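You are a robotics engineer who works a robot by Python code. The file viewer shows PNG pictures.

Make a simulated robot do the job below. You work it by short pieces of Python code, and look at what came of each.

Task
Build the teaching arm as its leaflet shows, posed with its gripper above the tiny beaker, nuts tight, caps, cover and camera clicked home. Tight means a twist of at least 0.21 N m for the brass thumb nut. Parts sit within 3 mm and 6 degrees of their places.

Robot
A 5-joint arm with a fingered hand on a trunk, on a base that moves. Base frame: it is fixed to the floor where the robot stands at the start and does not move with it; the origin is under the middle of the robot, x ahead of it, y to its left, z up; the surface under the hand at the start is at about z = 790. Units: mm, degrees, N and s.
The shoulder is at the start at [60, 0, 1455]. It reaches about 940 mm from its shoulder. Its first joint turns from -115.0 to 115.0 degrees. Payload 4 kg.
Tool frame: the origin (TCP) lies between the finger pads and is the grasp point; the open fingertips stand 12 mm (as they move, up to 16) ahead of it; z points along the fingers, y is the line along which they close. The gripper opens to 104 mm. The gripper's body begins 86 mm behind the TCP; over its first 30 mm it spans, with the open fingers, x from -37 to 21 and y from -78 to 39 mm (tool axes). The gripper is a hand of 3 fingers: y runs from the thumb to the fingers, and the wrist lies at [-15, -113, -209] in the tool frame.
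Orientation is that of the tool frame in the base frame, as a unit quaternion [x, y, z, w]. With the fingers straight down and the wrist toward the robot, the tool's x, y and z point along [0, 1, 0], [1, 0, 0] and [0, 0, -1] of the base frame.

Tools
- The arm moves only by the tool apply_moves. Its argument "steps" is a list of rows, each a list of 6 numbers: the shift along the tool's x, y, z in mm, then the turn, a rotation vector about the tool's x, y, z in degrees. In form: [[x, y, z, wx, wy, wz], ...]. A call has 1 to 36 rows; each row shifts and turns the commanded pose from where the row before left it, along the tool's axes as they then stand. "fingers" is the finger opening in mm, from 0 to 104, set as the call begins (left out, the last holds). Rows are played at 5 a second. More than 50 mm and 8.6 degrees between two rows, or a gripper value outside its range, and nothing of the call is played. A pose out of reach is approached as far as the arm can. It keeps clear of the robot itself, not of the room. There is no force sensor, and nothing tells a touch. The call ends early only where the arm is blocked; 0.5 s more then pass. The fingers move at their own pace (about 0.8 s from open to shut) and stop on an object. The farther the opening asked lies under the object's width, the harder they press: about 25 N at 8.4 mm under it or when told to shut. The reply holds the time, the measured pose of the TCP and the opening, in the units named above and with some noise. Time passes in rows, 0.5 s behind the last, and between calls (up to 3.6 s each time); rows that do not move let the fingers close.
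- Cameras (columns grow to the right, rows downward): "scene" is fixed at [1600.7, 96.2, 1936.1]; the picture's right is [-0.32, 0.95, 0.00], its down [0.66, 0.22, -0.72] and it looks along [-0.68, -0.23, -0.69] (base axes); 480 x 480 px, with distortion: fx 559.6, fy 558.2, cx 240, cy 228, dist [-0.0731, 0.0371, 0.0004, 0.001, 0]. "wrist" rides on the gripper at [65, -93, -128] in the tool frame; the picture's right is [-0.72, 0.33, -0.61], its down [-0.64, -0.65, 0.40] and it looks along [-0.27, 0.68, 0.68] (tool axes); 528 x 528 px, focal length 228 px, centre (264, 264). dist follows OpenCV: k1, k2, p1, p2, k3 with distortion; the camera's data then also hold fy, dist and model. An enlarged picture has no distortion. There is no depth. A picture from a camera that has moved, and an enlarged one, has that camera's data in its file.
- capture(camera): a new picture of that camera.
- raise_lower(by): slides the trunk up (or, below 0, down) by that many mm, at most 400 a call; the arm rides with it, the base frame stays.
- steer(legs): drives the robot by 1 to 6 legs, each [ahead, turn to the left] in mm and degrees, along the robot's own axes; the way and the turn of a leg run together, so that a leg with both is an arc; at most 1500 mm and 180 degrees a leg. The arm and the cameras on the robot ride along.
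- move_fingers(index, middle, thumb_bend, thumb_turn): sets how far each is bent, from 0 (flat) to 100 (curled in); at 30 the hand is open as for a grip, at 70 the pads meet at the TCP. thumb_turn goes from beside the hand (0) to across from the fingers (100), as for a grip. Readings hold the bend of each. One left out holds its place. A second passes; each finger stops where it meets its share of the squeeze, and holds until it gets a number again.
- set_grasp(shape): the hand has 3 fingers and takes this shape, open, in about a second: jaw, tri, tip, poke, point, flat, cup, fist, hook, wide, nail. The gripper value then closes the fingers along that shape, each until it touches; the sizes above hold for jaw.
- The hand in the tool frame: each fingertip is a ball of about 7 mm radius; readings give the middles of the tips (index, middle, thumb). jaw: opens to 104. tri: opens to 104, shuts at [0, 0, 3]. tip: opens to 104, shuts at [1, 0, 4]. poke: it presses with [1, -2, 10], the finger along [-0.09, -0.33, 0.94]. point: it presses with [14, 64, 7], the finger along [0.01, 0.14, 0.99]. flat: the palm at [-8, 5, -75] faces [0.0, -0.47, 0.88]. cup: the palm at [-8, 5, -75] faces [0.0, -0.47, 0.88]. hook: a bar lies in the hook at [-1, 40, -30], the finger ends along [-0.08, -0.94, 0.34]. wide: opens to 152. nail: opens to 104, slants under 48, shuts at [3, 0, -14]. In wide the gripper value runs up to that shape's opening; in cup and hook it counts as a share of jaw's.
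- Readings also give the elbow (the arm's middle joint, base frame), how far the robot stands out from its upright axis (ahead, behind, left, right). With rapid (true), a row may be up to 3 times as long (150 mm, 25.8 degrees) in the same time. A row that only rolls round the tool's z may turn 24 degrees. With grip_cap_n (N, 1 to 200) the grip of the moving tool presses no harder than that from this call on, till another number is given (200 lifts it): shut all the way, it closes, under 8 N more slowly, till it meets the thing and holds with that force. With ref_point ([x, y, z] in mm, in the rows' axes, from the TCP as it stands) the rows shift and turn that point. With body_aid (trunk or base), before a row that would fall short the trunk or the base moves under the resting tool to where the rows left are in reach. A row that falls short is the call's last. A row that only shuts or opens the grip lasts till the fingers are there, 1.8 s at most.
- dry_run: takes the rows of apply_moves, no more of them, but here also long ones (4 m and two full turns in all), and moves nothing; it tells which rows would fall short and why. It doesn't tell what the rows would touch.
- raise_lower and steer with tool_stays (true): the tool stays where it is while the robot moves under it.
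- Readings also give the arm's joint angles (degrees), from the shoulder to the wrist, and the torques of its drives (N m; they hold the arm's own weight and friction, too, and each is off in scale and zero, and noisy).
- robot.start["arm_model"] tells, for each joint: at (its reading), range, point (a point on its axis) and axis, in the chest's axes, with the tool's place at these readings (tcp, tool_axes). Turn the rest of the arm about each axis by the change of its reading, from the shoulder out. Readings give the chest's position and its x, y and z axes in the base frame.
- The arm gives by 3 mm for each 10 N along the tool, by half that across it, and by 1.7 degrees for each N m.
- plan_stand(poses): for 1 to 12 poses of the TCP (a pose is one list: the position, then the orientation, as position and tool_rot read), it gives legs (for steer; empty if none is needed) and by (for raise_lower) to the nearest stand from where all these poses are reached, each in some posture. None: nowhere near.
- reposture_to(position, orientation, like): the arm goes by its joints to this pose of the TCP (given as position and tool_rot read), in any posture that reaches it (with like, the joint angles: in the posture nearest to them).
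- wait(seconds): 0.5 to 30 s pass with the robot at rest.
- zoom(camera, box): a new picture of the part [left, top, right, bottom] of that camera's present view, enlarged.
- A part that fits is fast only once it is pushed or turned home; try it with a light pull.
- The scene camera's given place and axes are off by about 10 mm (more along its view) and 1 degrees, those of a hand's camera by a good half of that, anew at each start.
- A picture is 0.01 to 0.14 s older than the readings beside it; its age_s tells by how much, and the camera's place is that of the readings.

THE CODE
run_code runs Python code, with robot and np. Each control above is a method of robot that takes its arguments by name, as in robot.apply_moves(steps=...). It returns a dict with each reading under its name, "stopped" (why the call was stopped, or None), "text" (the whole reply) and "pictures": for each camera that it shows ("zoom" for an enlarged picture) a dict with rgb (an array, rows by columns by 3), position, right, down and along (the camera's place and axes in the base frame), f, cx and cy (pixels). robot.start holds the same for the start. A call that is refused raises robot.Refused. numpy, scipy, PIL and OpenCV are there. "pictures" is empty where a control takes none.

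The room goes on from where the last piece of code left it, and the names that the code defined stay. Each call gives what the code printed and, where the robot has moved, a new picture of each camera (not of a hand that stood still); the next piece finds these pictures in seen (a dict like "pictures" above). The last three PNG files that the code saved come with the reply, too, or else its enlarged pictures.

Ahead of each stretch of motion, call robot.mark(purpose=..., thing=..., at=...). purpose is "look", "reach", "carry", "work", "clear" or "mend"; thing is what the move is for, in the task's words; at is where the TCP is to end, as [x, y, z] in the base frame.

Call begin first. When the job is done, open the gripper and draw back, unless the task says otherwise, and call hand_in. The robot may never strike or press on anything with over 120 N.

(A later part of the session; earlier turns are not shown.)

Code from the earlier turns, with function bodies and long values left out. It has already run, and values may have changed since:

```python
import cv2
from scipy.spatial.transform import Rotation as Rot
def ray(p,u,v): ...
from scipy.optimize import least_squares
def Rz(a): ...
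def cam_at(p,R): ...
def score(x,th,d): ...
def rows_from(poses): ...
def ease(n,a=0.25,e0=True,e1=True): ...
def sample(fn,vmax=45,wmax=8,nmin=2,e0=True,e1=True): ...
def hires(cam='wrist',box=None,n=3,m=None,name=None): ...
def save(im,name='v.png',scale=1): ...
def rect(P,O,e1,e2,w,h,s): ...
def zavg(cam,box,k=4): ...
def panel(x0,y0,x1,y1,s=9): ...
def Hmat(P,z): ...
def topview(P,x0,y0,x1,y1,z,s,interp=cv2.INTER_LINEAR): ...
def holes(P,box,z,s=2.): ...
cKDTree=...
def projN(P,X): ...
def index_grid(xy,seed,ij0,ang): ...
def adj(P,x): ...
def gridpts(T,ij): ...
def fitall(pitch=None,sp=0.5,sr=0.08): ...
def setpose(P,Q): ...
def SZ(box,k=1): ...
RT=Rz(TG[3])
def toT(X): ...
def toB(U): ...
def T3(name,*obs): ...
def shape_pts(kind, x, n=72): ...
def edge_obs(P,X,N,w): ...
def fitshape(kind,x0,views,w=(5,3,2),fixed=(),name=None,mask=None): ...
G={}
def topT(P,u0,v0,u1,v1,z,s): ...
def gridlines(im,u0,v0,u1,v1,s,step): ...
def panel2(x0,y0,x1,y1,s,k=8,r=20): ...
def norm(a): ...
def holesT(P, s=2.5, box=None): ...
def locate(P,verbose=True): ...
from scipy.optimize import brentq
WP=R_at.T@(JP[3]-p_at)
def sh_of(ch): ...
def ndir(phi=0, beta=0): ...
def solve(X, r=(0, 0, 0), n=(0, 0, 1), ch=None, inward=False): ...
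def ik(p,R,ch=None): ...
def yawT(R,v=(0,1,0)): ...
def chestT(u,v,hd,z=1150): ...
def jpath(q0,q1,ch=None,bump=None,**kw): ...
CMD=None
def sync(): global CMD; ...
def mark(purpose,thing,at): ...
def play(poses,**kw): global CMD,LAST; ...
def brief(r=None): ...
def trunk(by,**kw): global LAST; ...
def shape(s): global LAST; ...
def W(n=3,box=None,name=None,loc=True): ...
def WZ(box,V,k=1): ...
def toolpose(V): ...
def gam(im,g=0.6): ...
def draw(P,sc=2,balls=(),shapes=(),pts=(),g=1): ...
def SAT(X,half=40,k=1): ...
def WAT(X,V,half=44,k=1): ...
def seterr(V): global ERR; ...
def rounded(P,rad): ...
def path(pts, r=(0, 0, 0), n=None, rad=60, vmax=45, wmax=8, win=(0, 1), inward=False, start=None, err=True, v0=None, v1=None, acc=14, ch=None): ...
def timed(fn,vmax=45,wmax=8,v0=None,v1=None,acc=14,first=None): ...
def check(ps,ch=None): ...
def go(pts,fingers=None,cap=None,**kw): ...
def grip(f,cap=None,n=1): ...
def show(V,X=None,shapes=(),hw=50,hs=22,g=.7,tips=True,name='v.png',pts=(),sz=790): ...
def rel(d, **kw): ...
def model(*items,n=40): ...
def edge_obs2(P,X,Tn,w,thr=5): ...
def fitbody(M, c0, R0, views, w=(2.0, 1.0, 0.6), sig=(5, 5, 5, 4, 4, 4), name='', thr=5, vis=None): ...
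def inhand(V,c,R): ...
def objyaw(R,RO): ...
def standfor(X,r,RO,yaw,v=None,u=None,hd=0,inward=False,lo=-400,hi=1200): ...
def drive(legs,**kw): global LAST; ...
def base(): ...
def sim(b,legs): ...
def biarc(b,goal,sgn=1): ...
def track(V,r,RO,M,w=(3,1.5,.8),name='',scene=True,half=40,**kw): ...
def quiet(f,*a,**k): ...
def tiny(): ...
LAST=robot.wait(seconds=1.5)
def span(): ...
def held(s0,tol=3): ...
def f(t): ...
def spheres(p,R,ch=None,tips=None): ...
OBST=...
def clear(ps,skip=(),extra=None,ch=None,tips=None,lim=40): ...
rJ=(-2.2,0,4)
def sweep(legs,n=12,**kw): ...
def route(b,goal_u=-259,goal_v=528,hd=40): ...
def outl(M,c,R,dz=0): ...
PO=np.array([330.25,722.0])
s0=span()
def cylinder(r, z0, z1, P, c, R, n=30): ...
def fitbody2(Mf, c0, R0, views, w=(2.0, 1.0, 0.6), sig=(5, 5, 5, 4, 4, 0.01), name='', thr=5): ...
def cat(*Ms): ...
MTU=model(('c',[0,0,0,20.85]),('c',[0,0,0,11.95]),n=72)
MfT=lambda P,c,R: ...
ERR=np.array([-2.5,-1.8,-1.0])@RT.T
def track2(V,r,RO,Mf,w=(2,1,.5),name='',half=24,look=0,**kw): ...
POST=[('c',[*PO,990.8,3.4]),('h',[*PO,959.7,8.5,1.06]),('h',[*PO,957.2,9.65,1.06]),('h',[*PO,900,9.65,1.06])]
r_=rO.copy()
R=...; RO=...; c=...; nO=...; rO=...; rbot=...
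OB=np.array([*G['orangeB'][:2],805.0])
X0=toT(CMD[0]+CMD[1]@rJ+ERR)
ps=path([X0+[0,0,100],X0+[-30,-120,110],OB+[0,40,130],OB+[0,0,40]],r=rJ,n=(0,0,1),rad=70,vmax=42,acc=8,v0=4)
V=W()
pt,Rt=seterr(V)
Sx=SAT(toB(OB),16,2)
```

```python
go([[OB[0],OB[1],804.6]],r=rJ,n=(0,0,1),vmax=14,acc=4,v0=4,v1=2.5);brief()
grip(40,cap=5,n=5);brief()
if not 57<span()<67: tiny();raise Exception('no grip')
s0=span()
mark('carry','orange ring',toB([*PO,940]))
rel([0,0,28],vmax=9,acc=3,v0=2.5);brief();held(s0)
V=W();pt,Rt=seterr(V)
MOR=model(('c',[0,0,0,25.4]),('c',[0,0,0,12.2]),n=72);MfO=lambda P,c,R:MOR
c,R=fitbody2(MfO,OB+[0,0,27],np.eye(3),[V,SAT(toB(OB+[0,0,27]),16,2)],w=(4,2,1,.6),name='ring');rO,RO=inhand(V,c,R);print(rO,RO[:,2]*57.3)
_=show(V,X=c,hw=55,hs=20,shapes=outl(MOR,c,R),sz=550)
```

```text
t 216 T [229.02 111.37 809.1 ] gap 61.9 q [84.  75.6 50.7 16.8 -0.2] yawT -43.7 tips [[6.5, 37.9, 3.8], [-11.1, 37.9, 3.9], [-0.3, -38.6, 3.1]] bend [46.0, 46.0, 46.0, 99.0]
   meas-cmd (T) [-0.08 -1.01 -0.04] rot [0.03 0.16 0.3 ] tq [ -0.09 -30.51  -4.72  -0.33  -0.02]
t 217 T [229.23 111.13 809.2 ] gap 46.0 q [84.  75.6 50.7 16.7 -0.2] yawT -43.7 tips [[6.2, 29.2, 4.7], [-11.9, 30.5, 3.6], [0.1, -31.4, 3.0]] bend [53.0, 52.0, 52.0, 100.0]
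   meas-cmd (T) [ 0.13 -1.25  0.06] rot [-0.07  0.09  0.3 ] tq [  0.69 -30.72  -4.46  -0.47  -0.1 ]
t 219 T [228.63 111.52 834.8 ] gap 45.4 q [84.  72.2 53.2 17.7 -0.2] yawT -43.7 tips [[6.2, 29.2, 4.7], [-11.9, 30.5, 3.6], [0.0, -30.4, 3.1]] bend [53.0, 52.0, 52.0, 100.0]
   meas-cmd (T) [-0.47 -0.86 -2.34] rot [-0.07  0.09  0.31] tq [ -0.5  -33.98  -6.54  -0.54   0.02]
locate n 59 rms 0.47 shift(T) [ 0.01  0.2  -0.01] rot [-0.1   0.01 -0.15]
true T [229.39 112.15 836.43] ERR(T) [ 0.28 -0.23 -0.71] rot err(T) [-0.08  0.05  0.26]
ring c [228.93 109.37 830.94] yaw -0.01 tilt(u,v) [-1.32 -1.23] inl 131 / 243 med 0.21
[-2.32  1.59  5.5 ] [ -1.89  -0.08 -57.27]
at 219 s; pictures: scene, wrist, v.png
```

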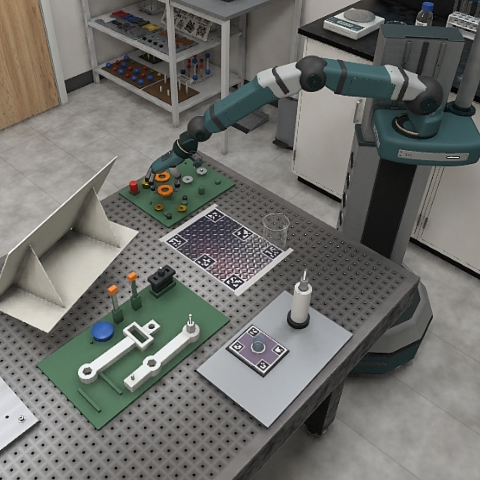

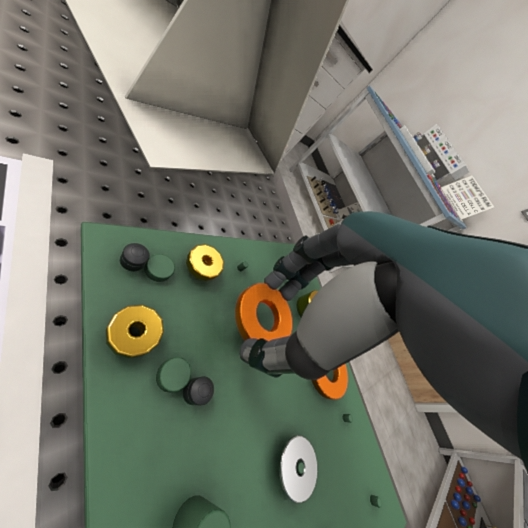

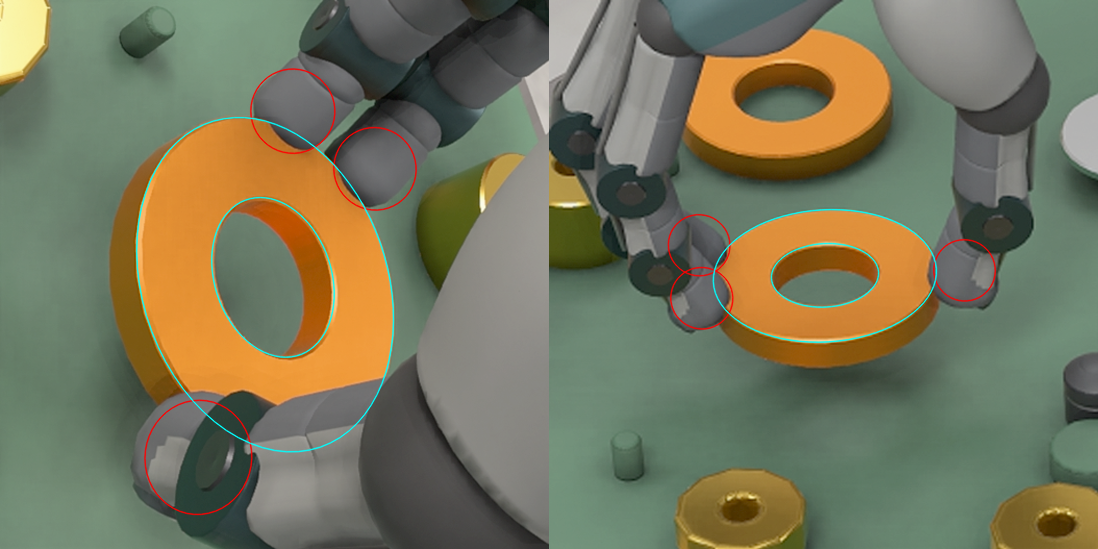

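```python
nO=ndir(-1.0,0);ERR=np.array([-3,-1.6,-1.8])@RT.T
ps=path([[235,130,875],[300,430,890],[325,600,1020],[*PO,1028],[*PO,1018]],r=rO,n=nO,rad=70,vmax=30,acc=4,v0=3,v1=3);check(ps);clear(ps,extra=[[*(rO+[a,b,4]),6] for a,b in((22,0),(-22,0),(0,0))])
play(ps);brief();held(s0)
go([[*PO,976]],r=rO,n=nO,vmax=11,acc=3,v0=3,v1=3);brief();held(s0)
V=W();pt,Rt=seterr(V)
c,R,rO,RO=track2(V,rO,RO,MfO,half=18)
_=show(V,X=c-[0,0,10],hw=60,hs=24,shapes=outl(MOR,c,R)+POST[:3],sz=600,tips=False)
```

```text
rows 32 q range [32.8  35.41 53.84  5.42 -1.66] [84.03 71.68 91.63 20.26  0.  ] ok
clear {'stud': (17, 32, 37)}
t 226 T [ 330.07  725.57 1024.4 ] gap 45.7 q [32.8 37.4 85.9 19.8 -1.8] yawT 8.7 tips [[6.2, 29.2, 4.7], [-10.5, 30.9, 3.7], [0.4, -29.9, 2.9]] bend [53.0, 52.0, 52.0, 100.0]
   meas-cmd (T) [-1.24 -0.19 -0.86] rot [-0.15 -0.01  0.09] tq [ -0.71 -28.31  -5.58  -0.6    0.  ]
t 228 T [329.92 726.16 982.  ] gap 39.9 q [32.7 41.1 87.2 14.9 -1.8] yawT 8.7 tips [[5.4, 25.5, 4.3], [-11.3, 26.7, 3.6], [0.0, -27.0, 3.0]] bend [55.0, 54.0, 54.0, 100.0]
   meas-cmd (T) [-1.39  0.4  -1.26] rot [-0.15 -0.01  0.1 ] tq [ -0.31 -28.23  -5.45  -0.64   0.02]
Traceback (most recent call last):
  File "code76", line 5, in <module>
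    go([[*PO,976]],r=rO,n=nO,vmax=11,acc=3,v0=3,v1=3);brief();held(s0)
                                                              ~~~~^^^^
  File "code47", line 5, in held
    if abs(span()-s0)>tol: tiny();raise Exception('grip changed: %.1f -> %.1f'%(s0,span()))
                                  ^^^^^^^^^^^^^^^^^^^^^^^^^^^^^^^^^^^^^^^^^^^^^^^^^^^^^^^^^
Exception: grip changed: 60.6 -> 52.5
at 228 s; pictures: scene, wrist, none.png
```

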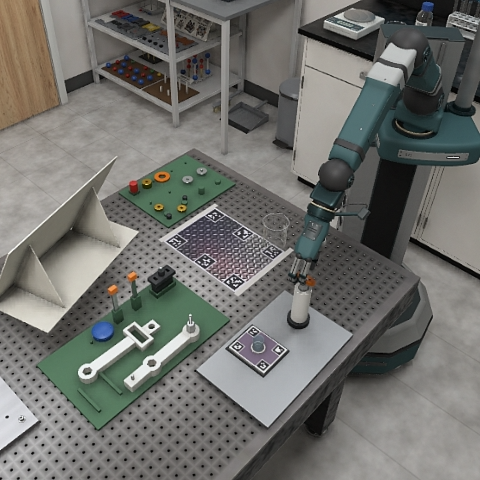

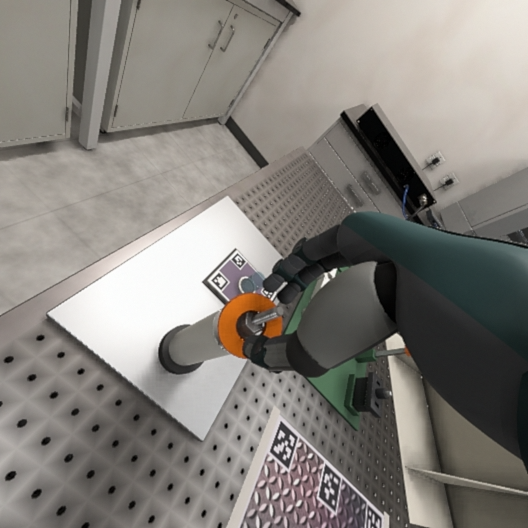

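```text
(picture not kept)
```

```python
V=W();pt,Rt=seterr(V)
_=show(V,X=[*PO,958],hw=55,hs=20,shapes=POST[:3],sz=750,tips=False)
```

```text
locate n 100 rms 0.24 shift(T) [-1.52 -2.37 -1.72] rot [ 0.02 -0.03  0.02]
true T [328.75 724.05 982.14] ERR(T) [-2.57 -1.71 -1.12] rot err(T) [-0.02  0.06  0.21]
at 228 s; pictures: v.png
```

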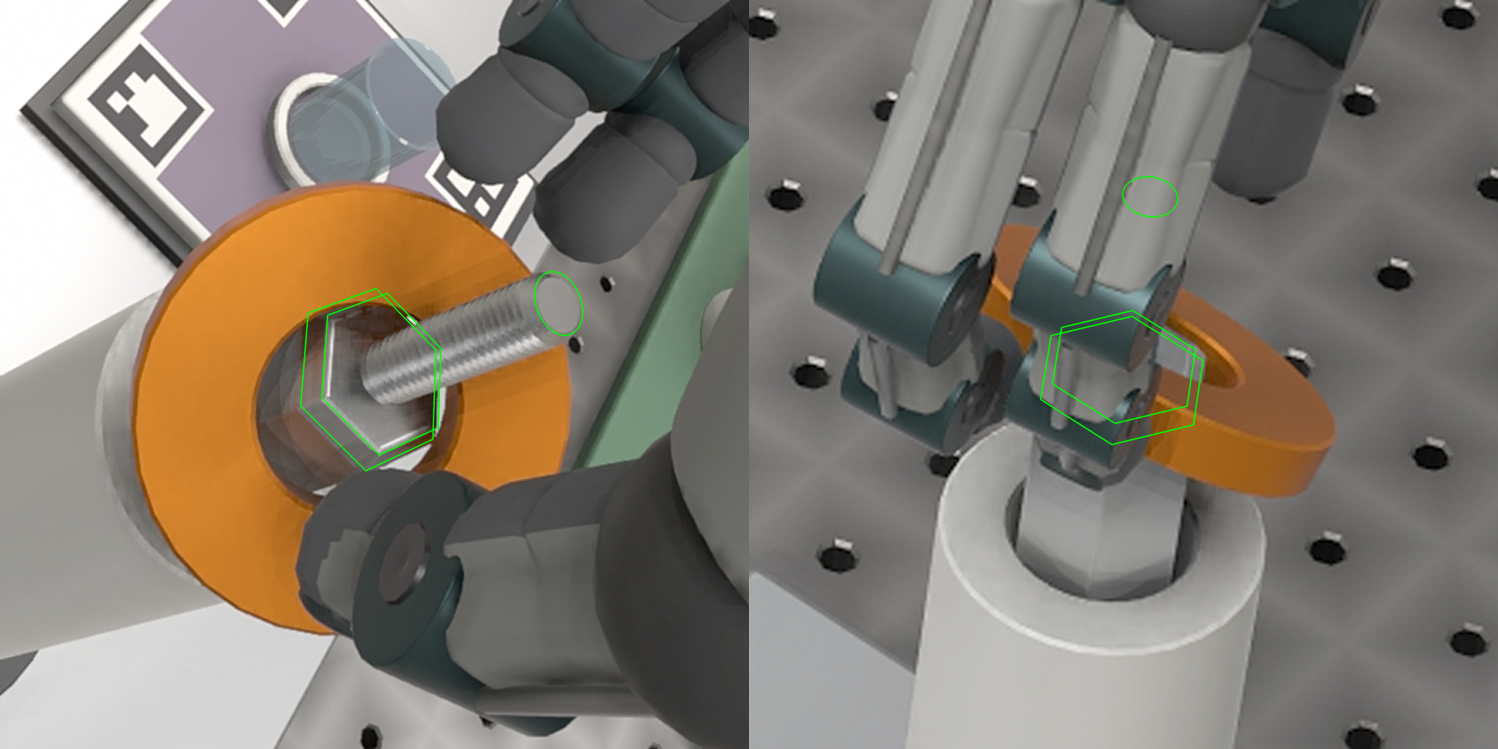

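```python
Wz=WAT(toB([*PO,958]),V,55,2);Sx=SAT(toB([*PO,958]),20,2)
def color_pts(P,lo,hi):
    h=cv2.cvtColor(P['rgb'],cv2.COLOR_RGB2HSV);return cv2.inRange(h,lo,hi)
# start from hand-picked points on the top face's outer and inner edges
k=528/750
uv=np.array([(135,420),(150,320),(200,245),(290,195),(380,190),(470,215),(540,280),(570,380),(160,520),(230,600),(310,632)])*k
uvi=np.array([(255,410),(265,360),(300,320),(350,300),(460,410),(275,470),(310,502)])*k
def f(x):
    R=Rot.from_rotvec(np.radians([x[3],x[4],0])).as_matrix();res=[]
    for U,r in((uv,25.3),(uvi,12.3)):
        for u,v in U:
            o,d=ray(Wz,u,v);o=toT(o);d=d@RT;t=((x[:3]-o)@R[:,2])/(d@R[:,2]);res.append(np.linalg.norm(o+t*d-x[:3])-r)
    return np.array(res)
x=least_squares(f,[330,724,962,-20,0]).x;R=Rot.from_rotvec(np.radians([x[3],x[4],0])).as_matrix();print(x)
c,R=fitbody2(MfO,x[:3],R,[Wz,Sx],w=(2,1,.5),name='ring');cO,RO_w=c,R
sh=outl(MOR,c,R)+outl(MOR,c,R,-8.2)
save(np.hstack([draw(Wz,1.2,shapes=sh,g=.7)[:620,:620],draw(Sx,1.3,shapes=sh,g=.7)[:620,:620]]))
```

```text
[323.59 722.97 961.12  -7.46 -34.87]
ring c [323.71 722.35 960.82] yaw -1.00 tilt(u,v) [-33.49   2.77] inl 125 / 182 med 0.14
at 228 s; pictures: v.png
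```

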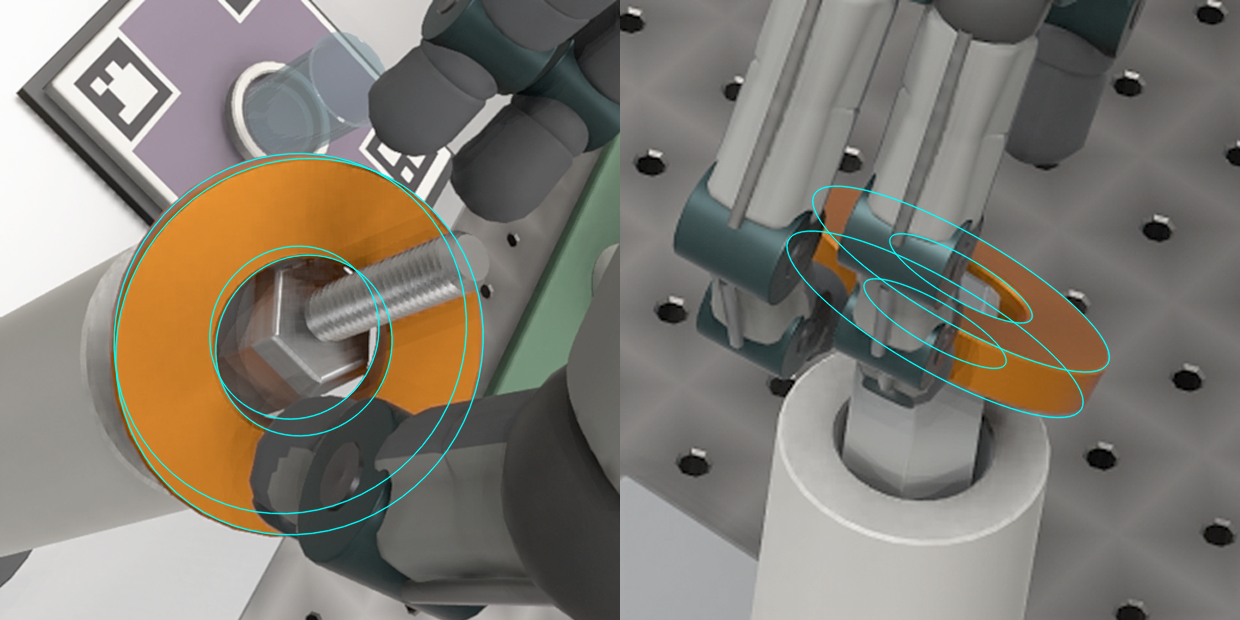

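```python
mark('mend','orange ring',toB([318,720,965]))
rF=(-2.6,31.5,4)
X0=toT(CMD[0]+CMD[1]@rF+ERR);print(X0)
go([X0+[-3,0,9],[343,722,988],[343,722,981],[347.5,722,962]],r=rF,n=(0,0,1),fingers=49,vmax=5,rad=4,acc=2,v0=3,v1=3);brief()
V=W();pt,Rt=seterr(V)
_=show(V,X=[*PO,948],hw=60,hs=22,sz=600,tips=False)
```

```text
[360.3  726.11 978.18]
t 231 T [318.65 722.26 970.9 ] gap 50.3 q [33.  40.2 91.3 10.6  0. ] yawT 7.1 tips [[5.6, 31.9, 3.8], [-11.2, 32.9, 3.3], [-0.6, -32.8, 3.1]] bend [51.0, 50.0, 50.0, 100.0]
   meas-cmd (T) [ 0.16 -0.17  3.78] rot [-0.   -0.92  0.11] tq [ -0.34 -16.83  -0.33   1.48  -0.1 ]
locate n 97 rms 0.27 shift(T) [-2.01 -1.92 -1.31] rot [-0.06  0.04 -0.13]
true T [317.88 720.99 971.79] ERR(T) [-0.61 -1.44  4.66] rot err(T) [ 0.15 -1.03  0.15]
at 231 s; pictures: scene, wrist, v.png
```

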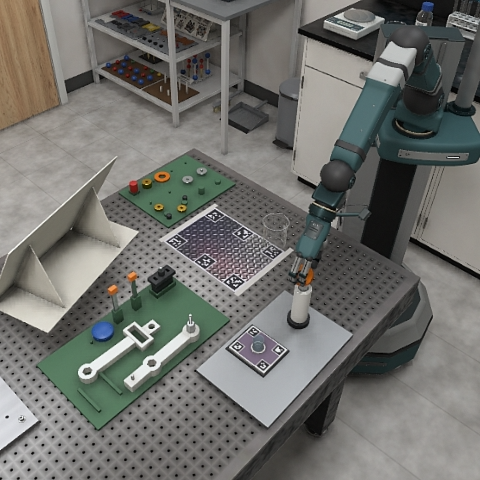

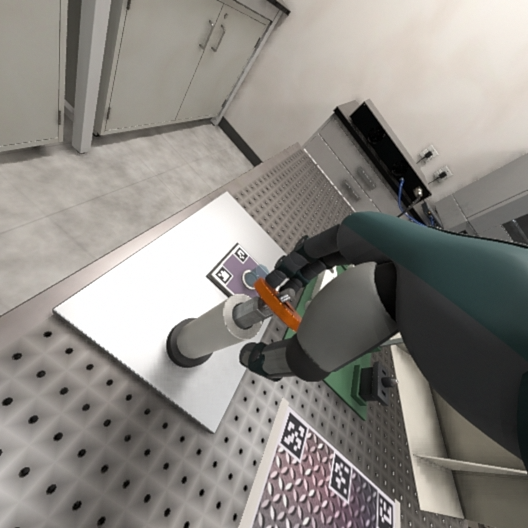

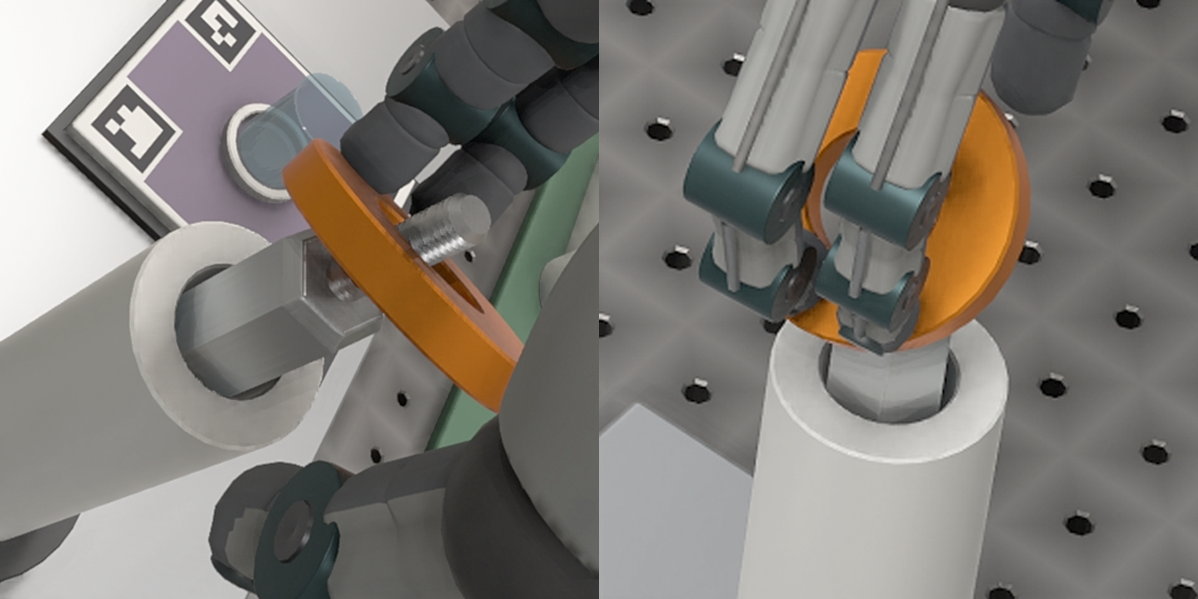

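```python
Wz=WAT(toB([*PO,970]),V,55,2);Sx=SAT(toB([*PO,970]),20,2)
def mask_orange(P):
    h=cv2.cvtColor(P['rgb'],cv2.COLOR_RGB2HSV);return (h[...,1]>130)&(h[...,0]>5)&(h[...,0]<25)&(h[...,2]>60)
def ring_cloud(ro=25.6,ri=12.15,h=8.2):
    a=np.linspace(0,2*np.pi,120,endpoint=False);out=[]
    for z in (0,-h):
        for r in np.linspace(ri,ro,8): out.append(np.c_[r*np.cos(a),r*np.sin(a),0*a+z])
    for z in np.linspace(0,-h,5):
        for r in (ri,ro): out.append(np.c_[r*np.cos(a),r*np.sin(a),0*a+z])
    return np.vstack(out)
RC=ring_cloud()
def fit_mask(views,x0):
    pts=[]
    for P in views:
        m=mask_orange(P);y,x=np.nonzero(m);i=np.random.RandomState(0).choice(len(x),600);e=cv2.Canny(m.astype(np.uint8)*255,50,100);ye,xe=np.nonzero(e)
        pts.append(np.vstack([np.c_[x[i],y[i]],np.c_[xe,ye][::3]])+.5)
    def f(x):
        R=Rot.from_rotvec(np.radians([x[3],x[4],0])).as_matrix();X=toB(x[:3]+RC@R.T)
        return np.concatenate([np.maximum(0,cKDTree(projN(P,X)).query(p)[0]-2.5) for P,p in zip(views,pts)])
    o=least_squares(f,x0,diff_step=None,x_scale=1,method='trf',jac='3-point');return o.x,o.cost
x,cst=fit_mask([Wz,Sx],np.array([329,722,977,0,40.]));print(x,cst)
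R=Rot.from_rotvec(np.radians([x[3],x[4],0])).as_matrix();c,R=fitbody2(MfO,x[:3],R,[Wz,Sx],w=(1,.5),name='ring')
print('bottom centre',c-8.2*R[:,2],[toT(pt+Rt@np.array(t)) for t in LAST['fingertips']])
sh=outl(MOR,c,R)+outl(MOR,c,R,-8.2)+POST[:3]
save(np.hstack([draw(Wz,1.2,shapes=sh,g=.7)[:620,:620],draw(Sx,1.3,shapes=sh,g=.7)[:620,:620]]))
```

```text
[333.78 717.18 973.85   1.5   38.7 ] 251.9619050465933
ring c [334.3  716.81 973.84] yaw -1.57 tilt(u,v) [37.21  0.65] inl 145 / 196 med 0.09
bottom centre [328.97 716.72 967.61] [array([348.89, 730.54, 968.57]), array([351.98, 714.  , 969.08]), array([285.47, 716.31, 968.09])]
at 231 s; pictures: v.png
```

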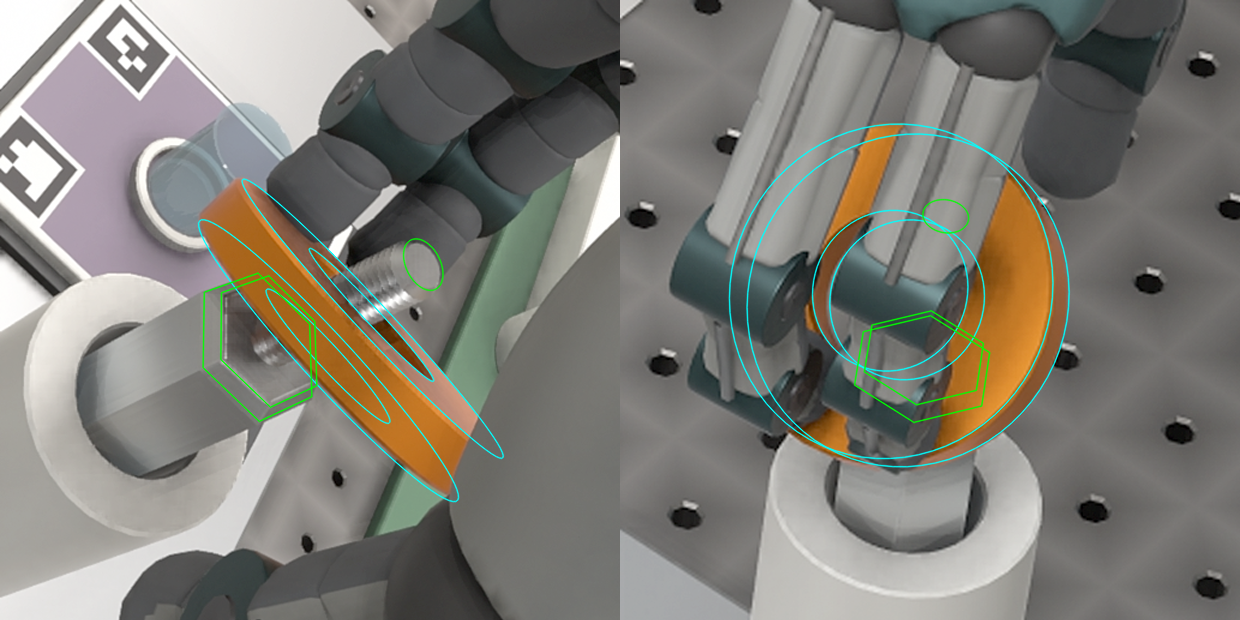

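```python
rel([[0,5.5,2.5],[0,5.5,9],[0,5.5,26]],r=rF,vmax=2.5,rad=1,acc=2,v0=2,v1=2.5);brief()
V=W();pt,Rt=seterr(V)
a,b=show(V,X=[*PO,950],hw=60,hs=22,sz=600,tips=False)
```

```text
t 234 T [316.62 727.7  992.2 ] gap 49.0 q [32.6 38.3 90.3 14.6 -0.1] yawT 7.6 tips [[5.6, 31.9, 3.8], [-10.8, 30.9, 3.5], [-0.6, -32.8, 3.1]] bend [51.0, 52.0, 50.0, 100.0]
   meas-cmd (T) [-1.88  0.04 -0.92] rot [-0.09  0.31  0.11] tq [ -0.21 -27.38  -5.59  -0.54   0.07]
locate n 107 rms 0.33 shift(T) [-2.15 -2.95 -1.22] rot [-0.01  0.08 -0.06]
true T [315.98 725.3  992.04] ERR(T) [-2.52 -2.37 -1.09] rot err(T) [-0.06  0.12  0.15]
at 234 s; pictures: scene, wrist, v.png
```

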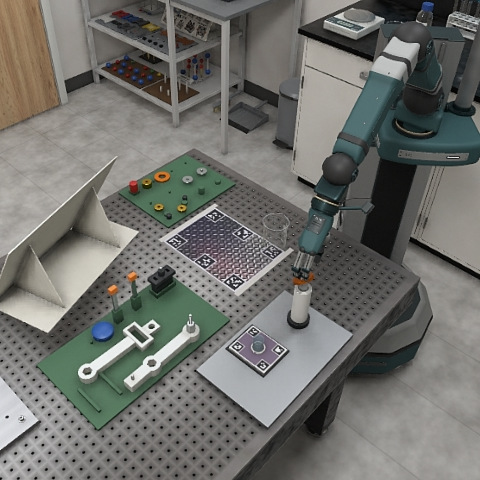

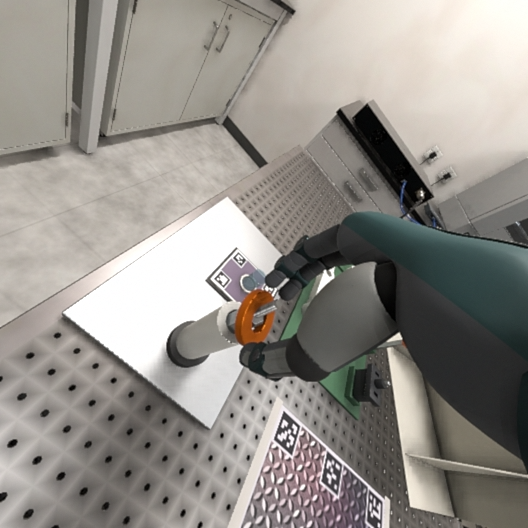

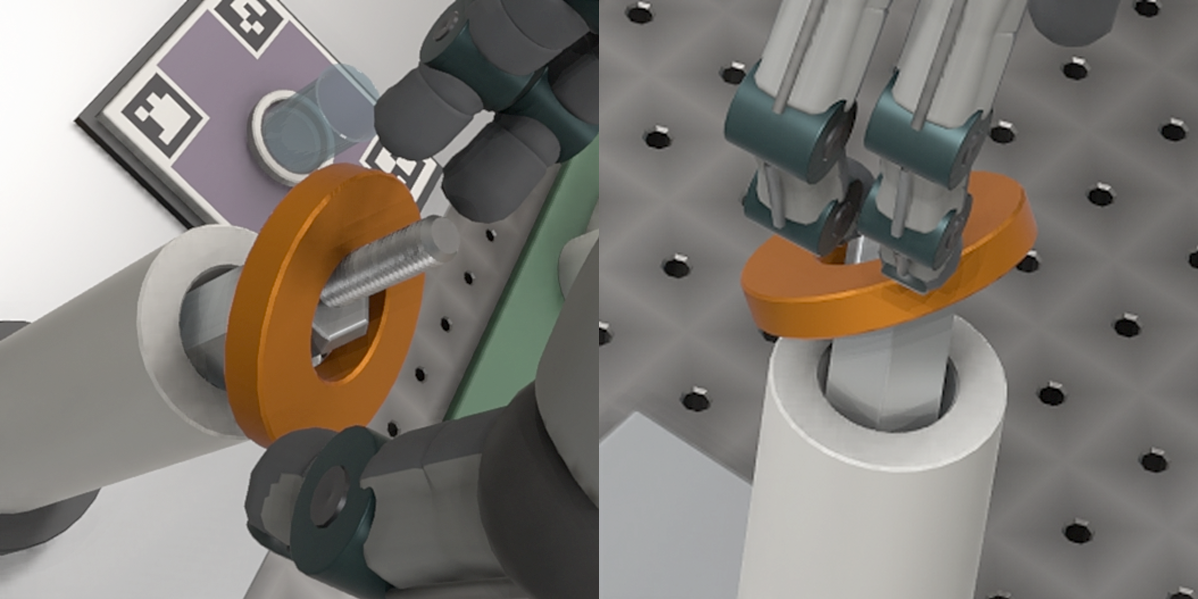

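```python
Wz=WAT(toB([*PO,962]),V,55,2);Sx=SAT(toB([*PO,962]),20,2)
x,cst=fit_mask([Wz,Sx],np.array([328,715,965,22,-10.]));print(x,cst)
R=Rot.from_rotvec(np.radians([x[3],x[4],0])).as_matrix();c,R=fitbody2(MfO,x[:3],R,[Wz,Sx],w=(1,.5),name='ring')
print('bottom centre',c-8.2*R[:,2],[toT(pt+Rt@np.array(t)) for t in LAST['fingertips']])
sh=outl(MOR,c,R)+outl(MOR,c,R,-8.2)+POST[:3]
save(np.hstack([draw(Wz,1.2,shapes=sh,g=.7)[:620,:620],draw(Sx,1.3,shapes=sh,g=.7)[:620,:620]]))
```

```text
[328.56 715.6  960.93  30.87  -8.09] 84.65367607990855
ring c [328.32 716.02 960.7 ] yaw -2.57 tilt(u,v) [ -6.65 -32.21] inl 116 / 171 med 0.15
bottom centre [329.27 720.63 953.98] [array([346.84, 735.09, 988.16]), array([348.04, 718.7 , 988.48]), array([283.55, 720.33, 989.01])]
at 234 s; pictures: v.png
```

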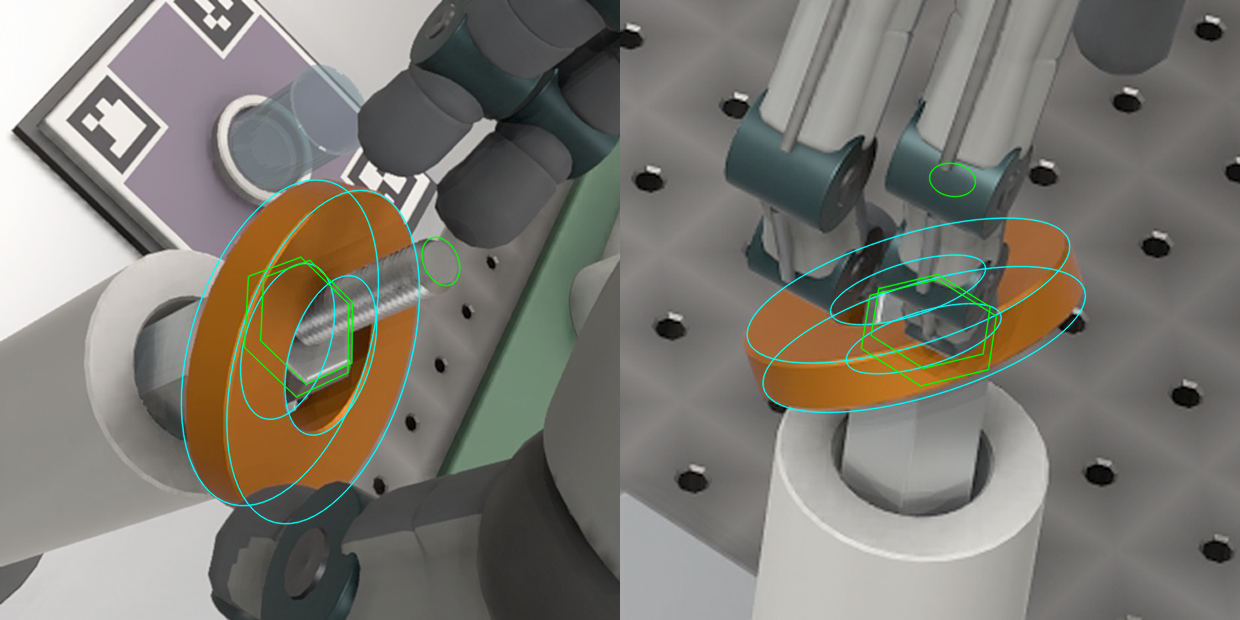

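```python
def n_for_axis(X,r,zdir,near=None):
    # 'down' in tool axes such that the tool's z lies along zdir (table axes)
    z=RT@np.array(zdir,float);z/=np.linalg.norm(z)
    def f(x): return (solve(toB(X),r,ndir(*x))[1][:,2]-z)
    o=least_squares(f,near if near is not None else [0.1,0.1]);return o.x,np.abs(o.fun).max()
cm=c-4.3*R[:,2];rG=(-2.3,0,4.2)
(ph,be),e=n_for_axis(cm,rG,-R[:,2],[30,0]);print(ph,be,e)
nG=ndir(ph,be)
ps=path([cm+R[:,2]*24,cm],r=rG,n=nG,vmax=10,wmax=6,rad=8,acc=3,v0=3,v1=2,win=(0,0.6));check(ps);clear(ps,tips=[[6,40,4],[-11,40,4],[0,-40,3]])
mark('mend','orange ring',toB(cm))
play(ps,fingers=66);brief()
V=W();pt,Rt=seterr(V)
print([R.T@(toT(pt+Rt@np.array(t))-cm) for t in LAST['fingertips']])
a,b=show(V,X=[*PO,957],hw=60,hs=22,sz=600)
```

```text
27.5726733469518 22.51877759452594 7.88972172038882e-08
rows 19 q range [32.57 38.39 82.05 14.56 -0.  ] [36.28 43.64 90.04 28.25 66.39] ok
clear {'post': (18, 6, 10), 'stud': (14, 0, 11), 'tube': (11, 19, 11)}
t 238 T [331.23 719.86 962.  ] gap 63.3 q [35.4 43.5 86.9 21.7 66.5] yawT -47.9 tips [[6.3, 38.6, 3.9], [-11.1, 39.9, 2.3], [-1.5, -39.8, 3.9]] bend [45.0, 45.0, 47.0, 100.0]
   meas-cmd (T) [-1.4   0.35 -0.68] rot [ 0.07 -0.13 -0.19] tq [ -0.6  -27.35  -5.36  -0.46  -0.03]
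locate n 189 rms 0.27 shift(T) [-1.16 -1.2   0.45] rot [ 0.04  0.07 -0.08]
true T [330.89 716.71 962.32] ERR(T) [-1.74 -2.81 -0.36] rot err(T) [-0.03 -0.23 -0.11]
[array([ 31.11, -25.48,   1.12]), array([ 18.05, -37.05,   2.69]), array([-22.59,  32.18,   0.98])]
at 238 s; pictures: scene, wrist, v.png
```

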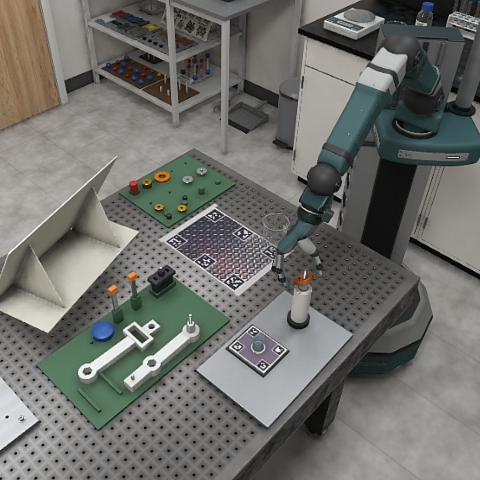

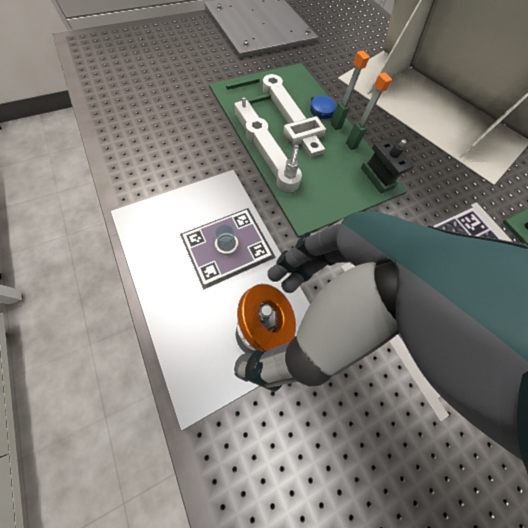

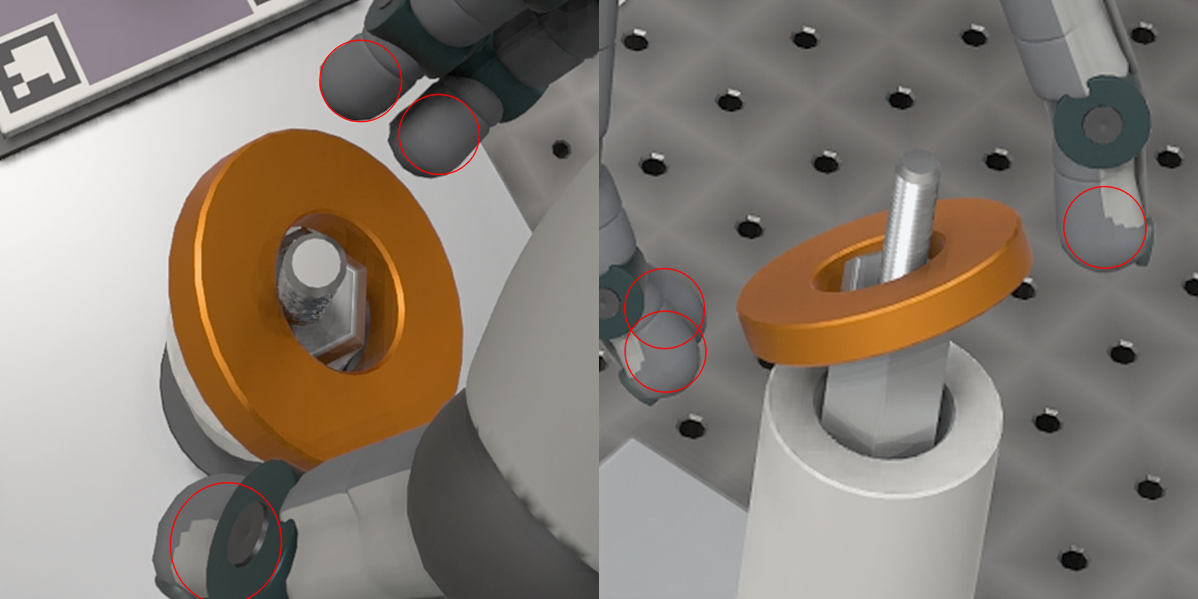

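```python
play([CMD,(CMD[0]+CMD[1]@[0,0,1.2],CMD[1])]);grip(40,cap=6,n=5);brief()
if not 56<span()<67: tiny();raise Exception('no grip')
s0=span()
ps=path([cm+[0.3,0.8,7],[*PO,971]],r=rG,n=(0,0,1),vmax=8,wmax=6,rad=3,acc=2,v0=2,v1=2,win=(0.15,1));play(ps);brief();held(s0)
V=W();pt,Rt=seterr(V)
c,R,rO,RO=track2(V,np.array([-2.3,0,0.]),np.diag([1,-1,-1.]),MfO,half=18,w=(4,2,1,.5))
_=show(V,X=c-[0,0,10],hw=60,hs=24,shapes=outl(MOR,c,R)+POST[:3],sz=600,tips=False)
```

```text
t 240 T [331.96 721.7  960.7 ] gap 44.7 q [35.3 43.7 86.8 21.6 66.6] yawT -47.8 tips [[6.5, 28.9, 3.7], [-11.0, 30.2, 3.0], [-0.4, -29.0, 3.2]] bend [53.0, 53.0, 53.0, 100.0]
   meas-cmd (T) [-0.81  1.51 -1.  ] rot [ 0.   -0.07 -0.05] tq [  0.29 -27.9   -5.45  -0.51  -0.01]
t 244 T [329.9  726.47 973.7 ] gap 44.6 q [32.8 41.9 87.3 14.1  0. ] yawT 7.3 tips [[6.5, 30.7, 4.1], [-11.0, 30.2, 3.0], [-0.4, -29.0, 3.2]] bend [53.0, 53.0, 53.0, 100.0]
   meas-cmd (T) [-1.81 -0.61 -1.86] rot [-0.09  0.31  0.05] tq [ -0.57 -29.29  -6.18  -0.64  -0.07]
locate n 96 rms 0.28 shift(T) [-1.99 -1.64 -1.67] rot [-0.07 -0.05 -0.03]
true T [328.73 725.14 973.72] ERR(T) [-2.97 -1.95 -1.84] rot err(T) [0.05 0.21 0.06]
 c [331.1  722.18 974.12] yaw 97.56 tilt(u,v) [5.28 5.8 ] inl 108 / 181 med 0.17
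   in hand [-3.23  1.98 -0.41] up [  5.15   5.78 -56.78] moved [-0.93  1.98 -0.41]
at 244 s; pictures: scene, wrist, v.png
```

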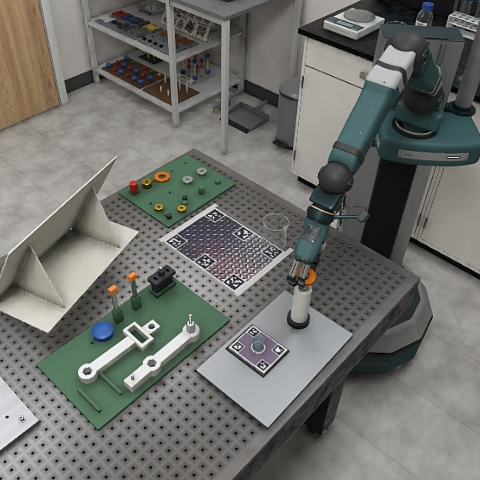

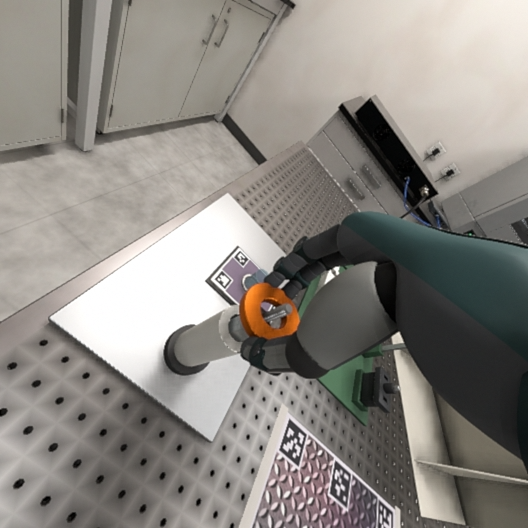

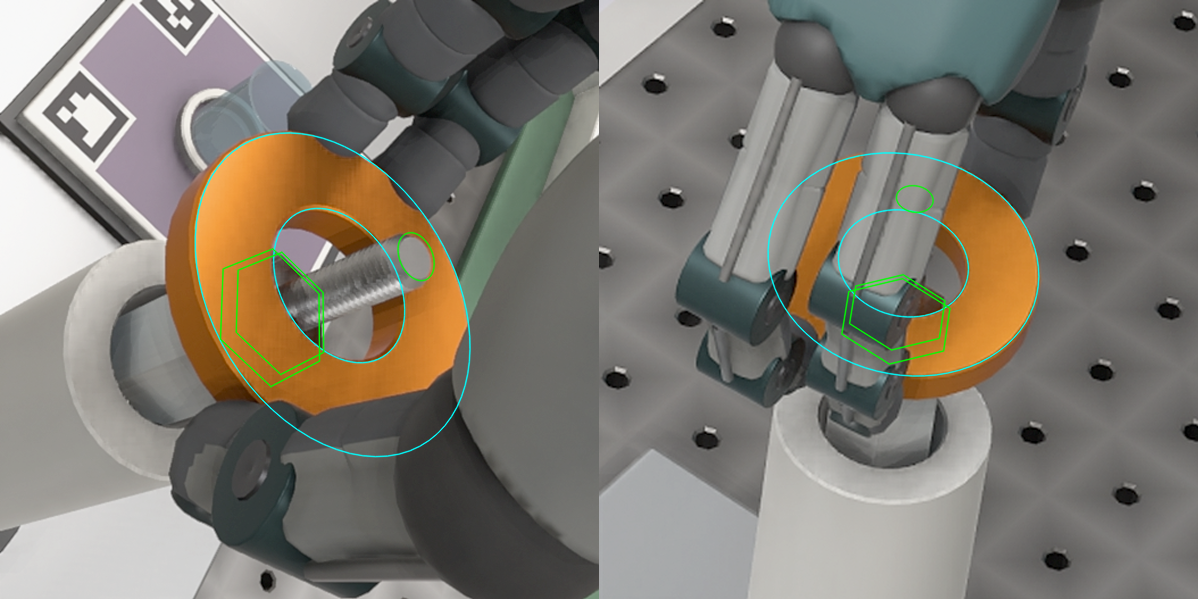

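```python
mark('carry','orange ring',toB([*PO,940]))
nO=-RO[:,2]
go([[*PO,971.5]],r=rO,n=nO,vmax=4,wmax=4,v0=2,v1=2);held(s0)
V=W();pt,Rt=seterr(V)
c,R,rO,RO=track2(V,rO,RO,MfO,half=18)
if np.hypot(*np.degrees(R[:2,2]))<3:
    go([[*PO,970],[*PO,939.0]],r=rO,n=nO,vmax=6,acc=2,rad=1,v0=2,v1=2);brief()
    V=W();pt,Rt=seterr(V)
    c,R,rO,RO=track2(V,rO,RO,MfO,half=18)
_=show(V,X=c,hw=60,hs=24,shapes=outl(MOR,c,R),sz=500,tips=False)
```

```text
locate n 81 rms 0.21 shift(T) [-4.16 -2.07 -0.25] rot [ 0.07 -0.04 -0.08]
true T [328.36 725.82 972.49] ERR(T) [-2.86 -1.36 -0.54] rot err(T) [ 0.1  -0.12  0.12]
 c [330.47 722.51 972.56] yaw 91.18 tilt(u,v) [0.99 0.8 ] inl 134 / 194 med 0.13
   in hand [-3.34  2.05 -0.17] up [  6.02   6.89 -56.57] moved [-0.11  0.08  0.24]
t 248 T [328.78 728.06 938.9 ] gap 44.5 q [33.1 43.8 93.8 -0.6  7.6] yawT 0.9 tips [[5.9, 28.9, 3.8], [-9.9, 31.1, 4.0], [-1.3, -29.6, 3.4]] bend [53.0, 52.0, 53.0, 100.0]
   meas-cmd (T) [-2.24  1.38 -0.57] rot [-0.06  0.02  0.13] tq [ -0.1  -27.92  -5.18  -0.64   0.05]
locate n 73 rms 0.38 shift(T) [-2.97 -0.99 -0.54] rot [ 0.02  0.17 -0.08]
true T [328.14 725.87 938.86] ERR(T) [-2.87 -0.81 -0.61] rot err(T) [ 0.05 -0.06  0.22]
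 c [330.32 721.65 939.16] yaw 91.23 tilt(u,v) [-0.19 -1.03] inl 114 / 163 med 0.17
   in hand [-4.23  2.13 -0.47] up [  4.17   5.63 -56.87] moved [-0.89  0.08 -0.3 ]
at 248 s; pictures: scene, wrist, v.png
```

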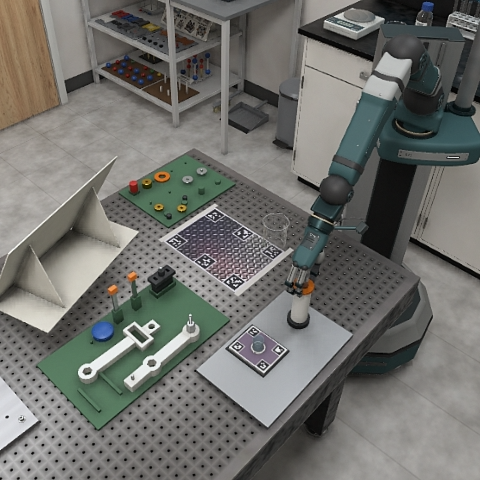

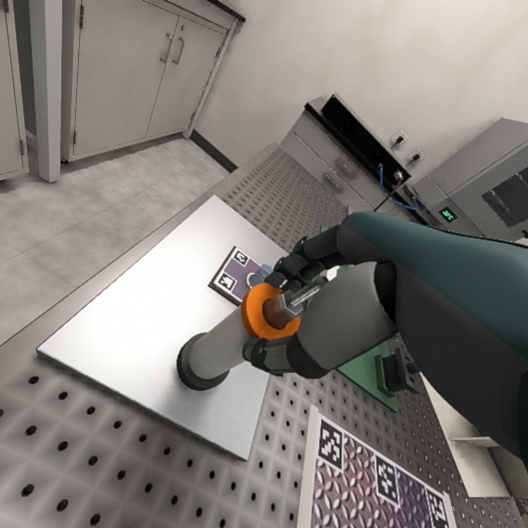

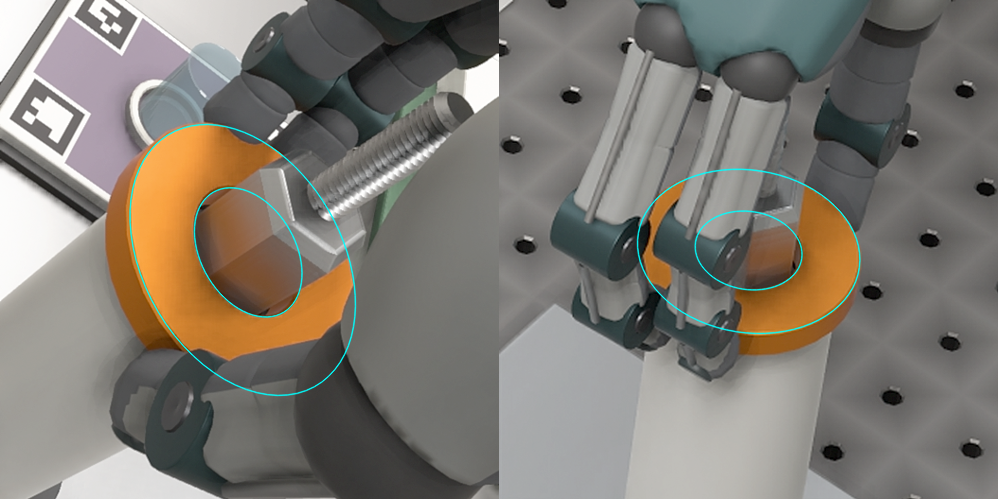

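```python
mark('clear','orange ring',toB([100,560,1070]))
grip(66,n=2)
X0=toT(CMD[0]+ERR)
ps=path([X0+[0,0,125],[20,470,1085]],n=(0,0,1),rad=70,vmax=40,acc=8,v0=4,win=(0.3,1));check(ps);clear(ps);play(ps);brief()
Sx=SAT(toB([*PO,938]),18,2);c,R=fitbody2(MfO,np.array([*PO,938.2]),np.eye(3),[Sx],sig=(1,1,3,1,1,.01),name='ring seated');save(draw(Sx,1,shapes=outl(MOR,c,R)))
OBST['ring']=(*PO,930,938,26)
HUB=np.array([676.35,560.22,821.65]);YL1=181.25
GP=np.array([622,559.0,809.5]);rL=(-2.3,0,4)
def hand_for(X,n,ch,inward=False,r=rL): return solve(toB(X),r,n,ch,inward)
nL=ndir(-12)
def f(u): return yawT(hand_for(GP,nL,chestT(u,1160,0))[1])-(YL1+90-360)
uP=brentq(f,400,900);chP=chestT(uP,1160,0);p,R=hand_for(GP,nL,chP);print('pick',uP,ik(p,R,chP))
RL1=R.T@RT@Rz(YL1);rH=R.T@(toB(HUB)-p);print(rH)
def f(u): return (objyaw(solve(toB([*PO,963]),rH,nL,chestT(u,1160,0),True)[1],RL1)-61.06+180)%360-180
uQ=brentq(f,-300,300);chQ=chestT(uQ,1160,0)
for z in (963,1030,1060):
    p,R=solve(toB([*PO,z]),rH,nL,chQ,True);print('place',uQ,ik(p,R,chQ),toT(p),toT(p+R@WP));clear([(p,R)],ch=chQ)
```

```text
rows 19 q range [ 33.24 -11.05  93.41  -0.46   0.  ] [ 66.51  43.63 140.26  13.78   7.57] ok
clear {'post': (19, 2, 10), 'stud': (13, 0, 0), 'tube': (11, 0, 11)}
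t 254 T [  21.67  471.32 1085.6 ] gap 64.4 q [ 66.3 -11.  140.4  13.7   0.2] yawT -26.4 tips [[5.9, 39.9, 4.0], [-10.9, 40.6, 3.9], [-0.1, -40.4, 3.0]] bend [45.0, 45.0, 46.0, 99.0]
   meas-cmd (T) [-1.21  0.52 -0.01] rot [0.08 0.08 0.06] tq [ 0.12 -8.09 -5.55 -0.48 -0.04]
ring seated c [330.4  720.67 936.63] yaw -0.00 tilt(u,v) [1.39 0.09] inl 76 / 120 med 0.17
pick 714.2323890057529 [104.17  55.01  96.36 -10.01 -19.46]
[ 48.35  -0.03 -19.19]
place -103.3203071335466 [ 44.36  68.22  40.64 109.76 160.55] [355.04 766.9  954.28] [ 440.49  686.91 1162.06]
clear {'stud': (39, 0, 0), 'tube': (35, 0, 10), 'ring': (28, 0, 10)}
place -103.3203071335466 [ 44.36  64.21  37.45 116.96 160.55] [ 355.04  766.9  1021.28] [ 440.49  686.91 1229.06]
clear {}
place -103.3203071335466 [ 44.36  63.42  34.12 121.08 160.55] [ 355.04  766.9  1051.28] [ 440.49  686.91 1259.06]
clear {}
at 253 s; pictures: scene, wrist, v.png
```

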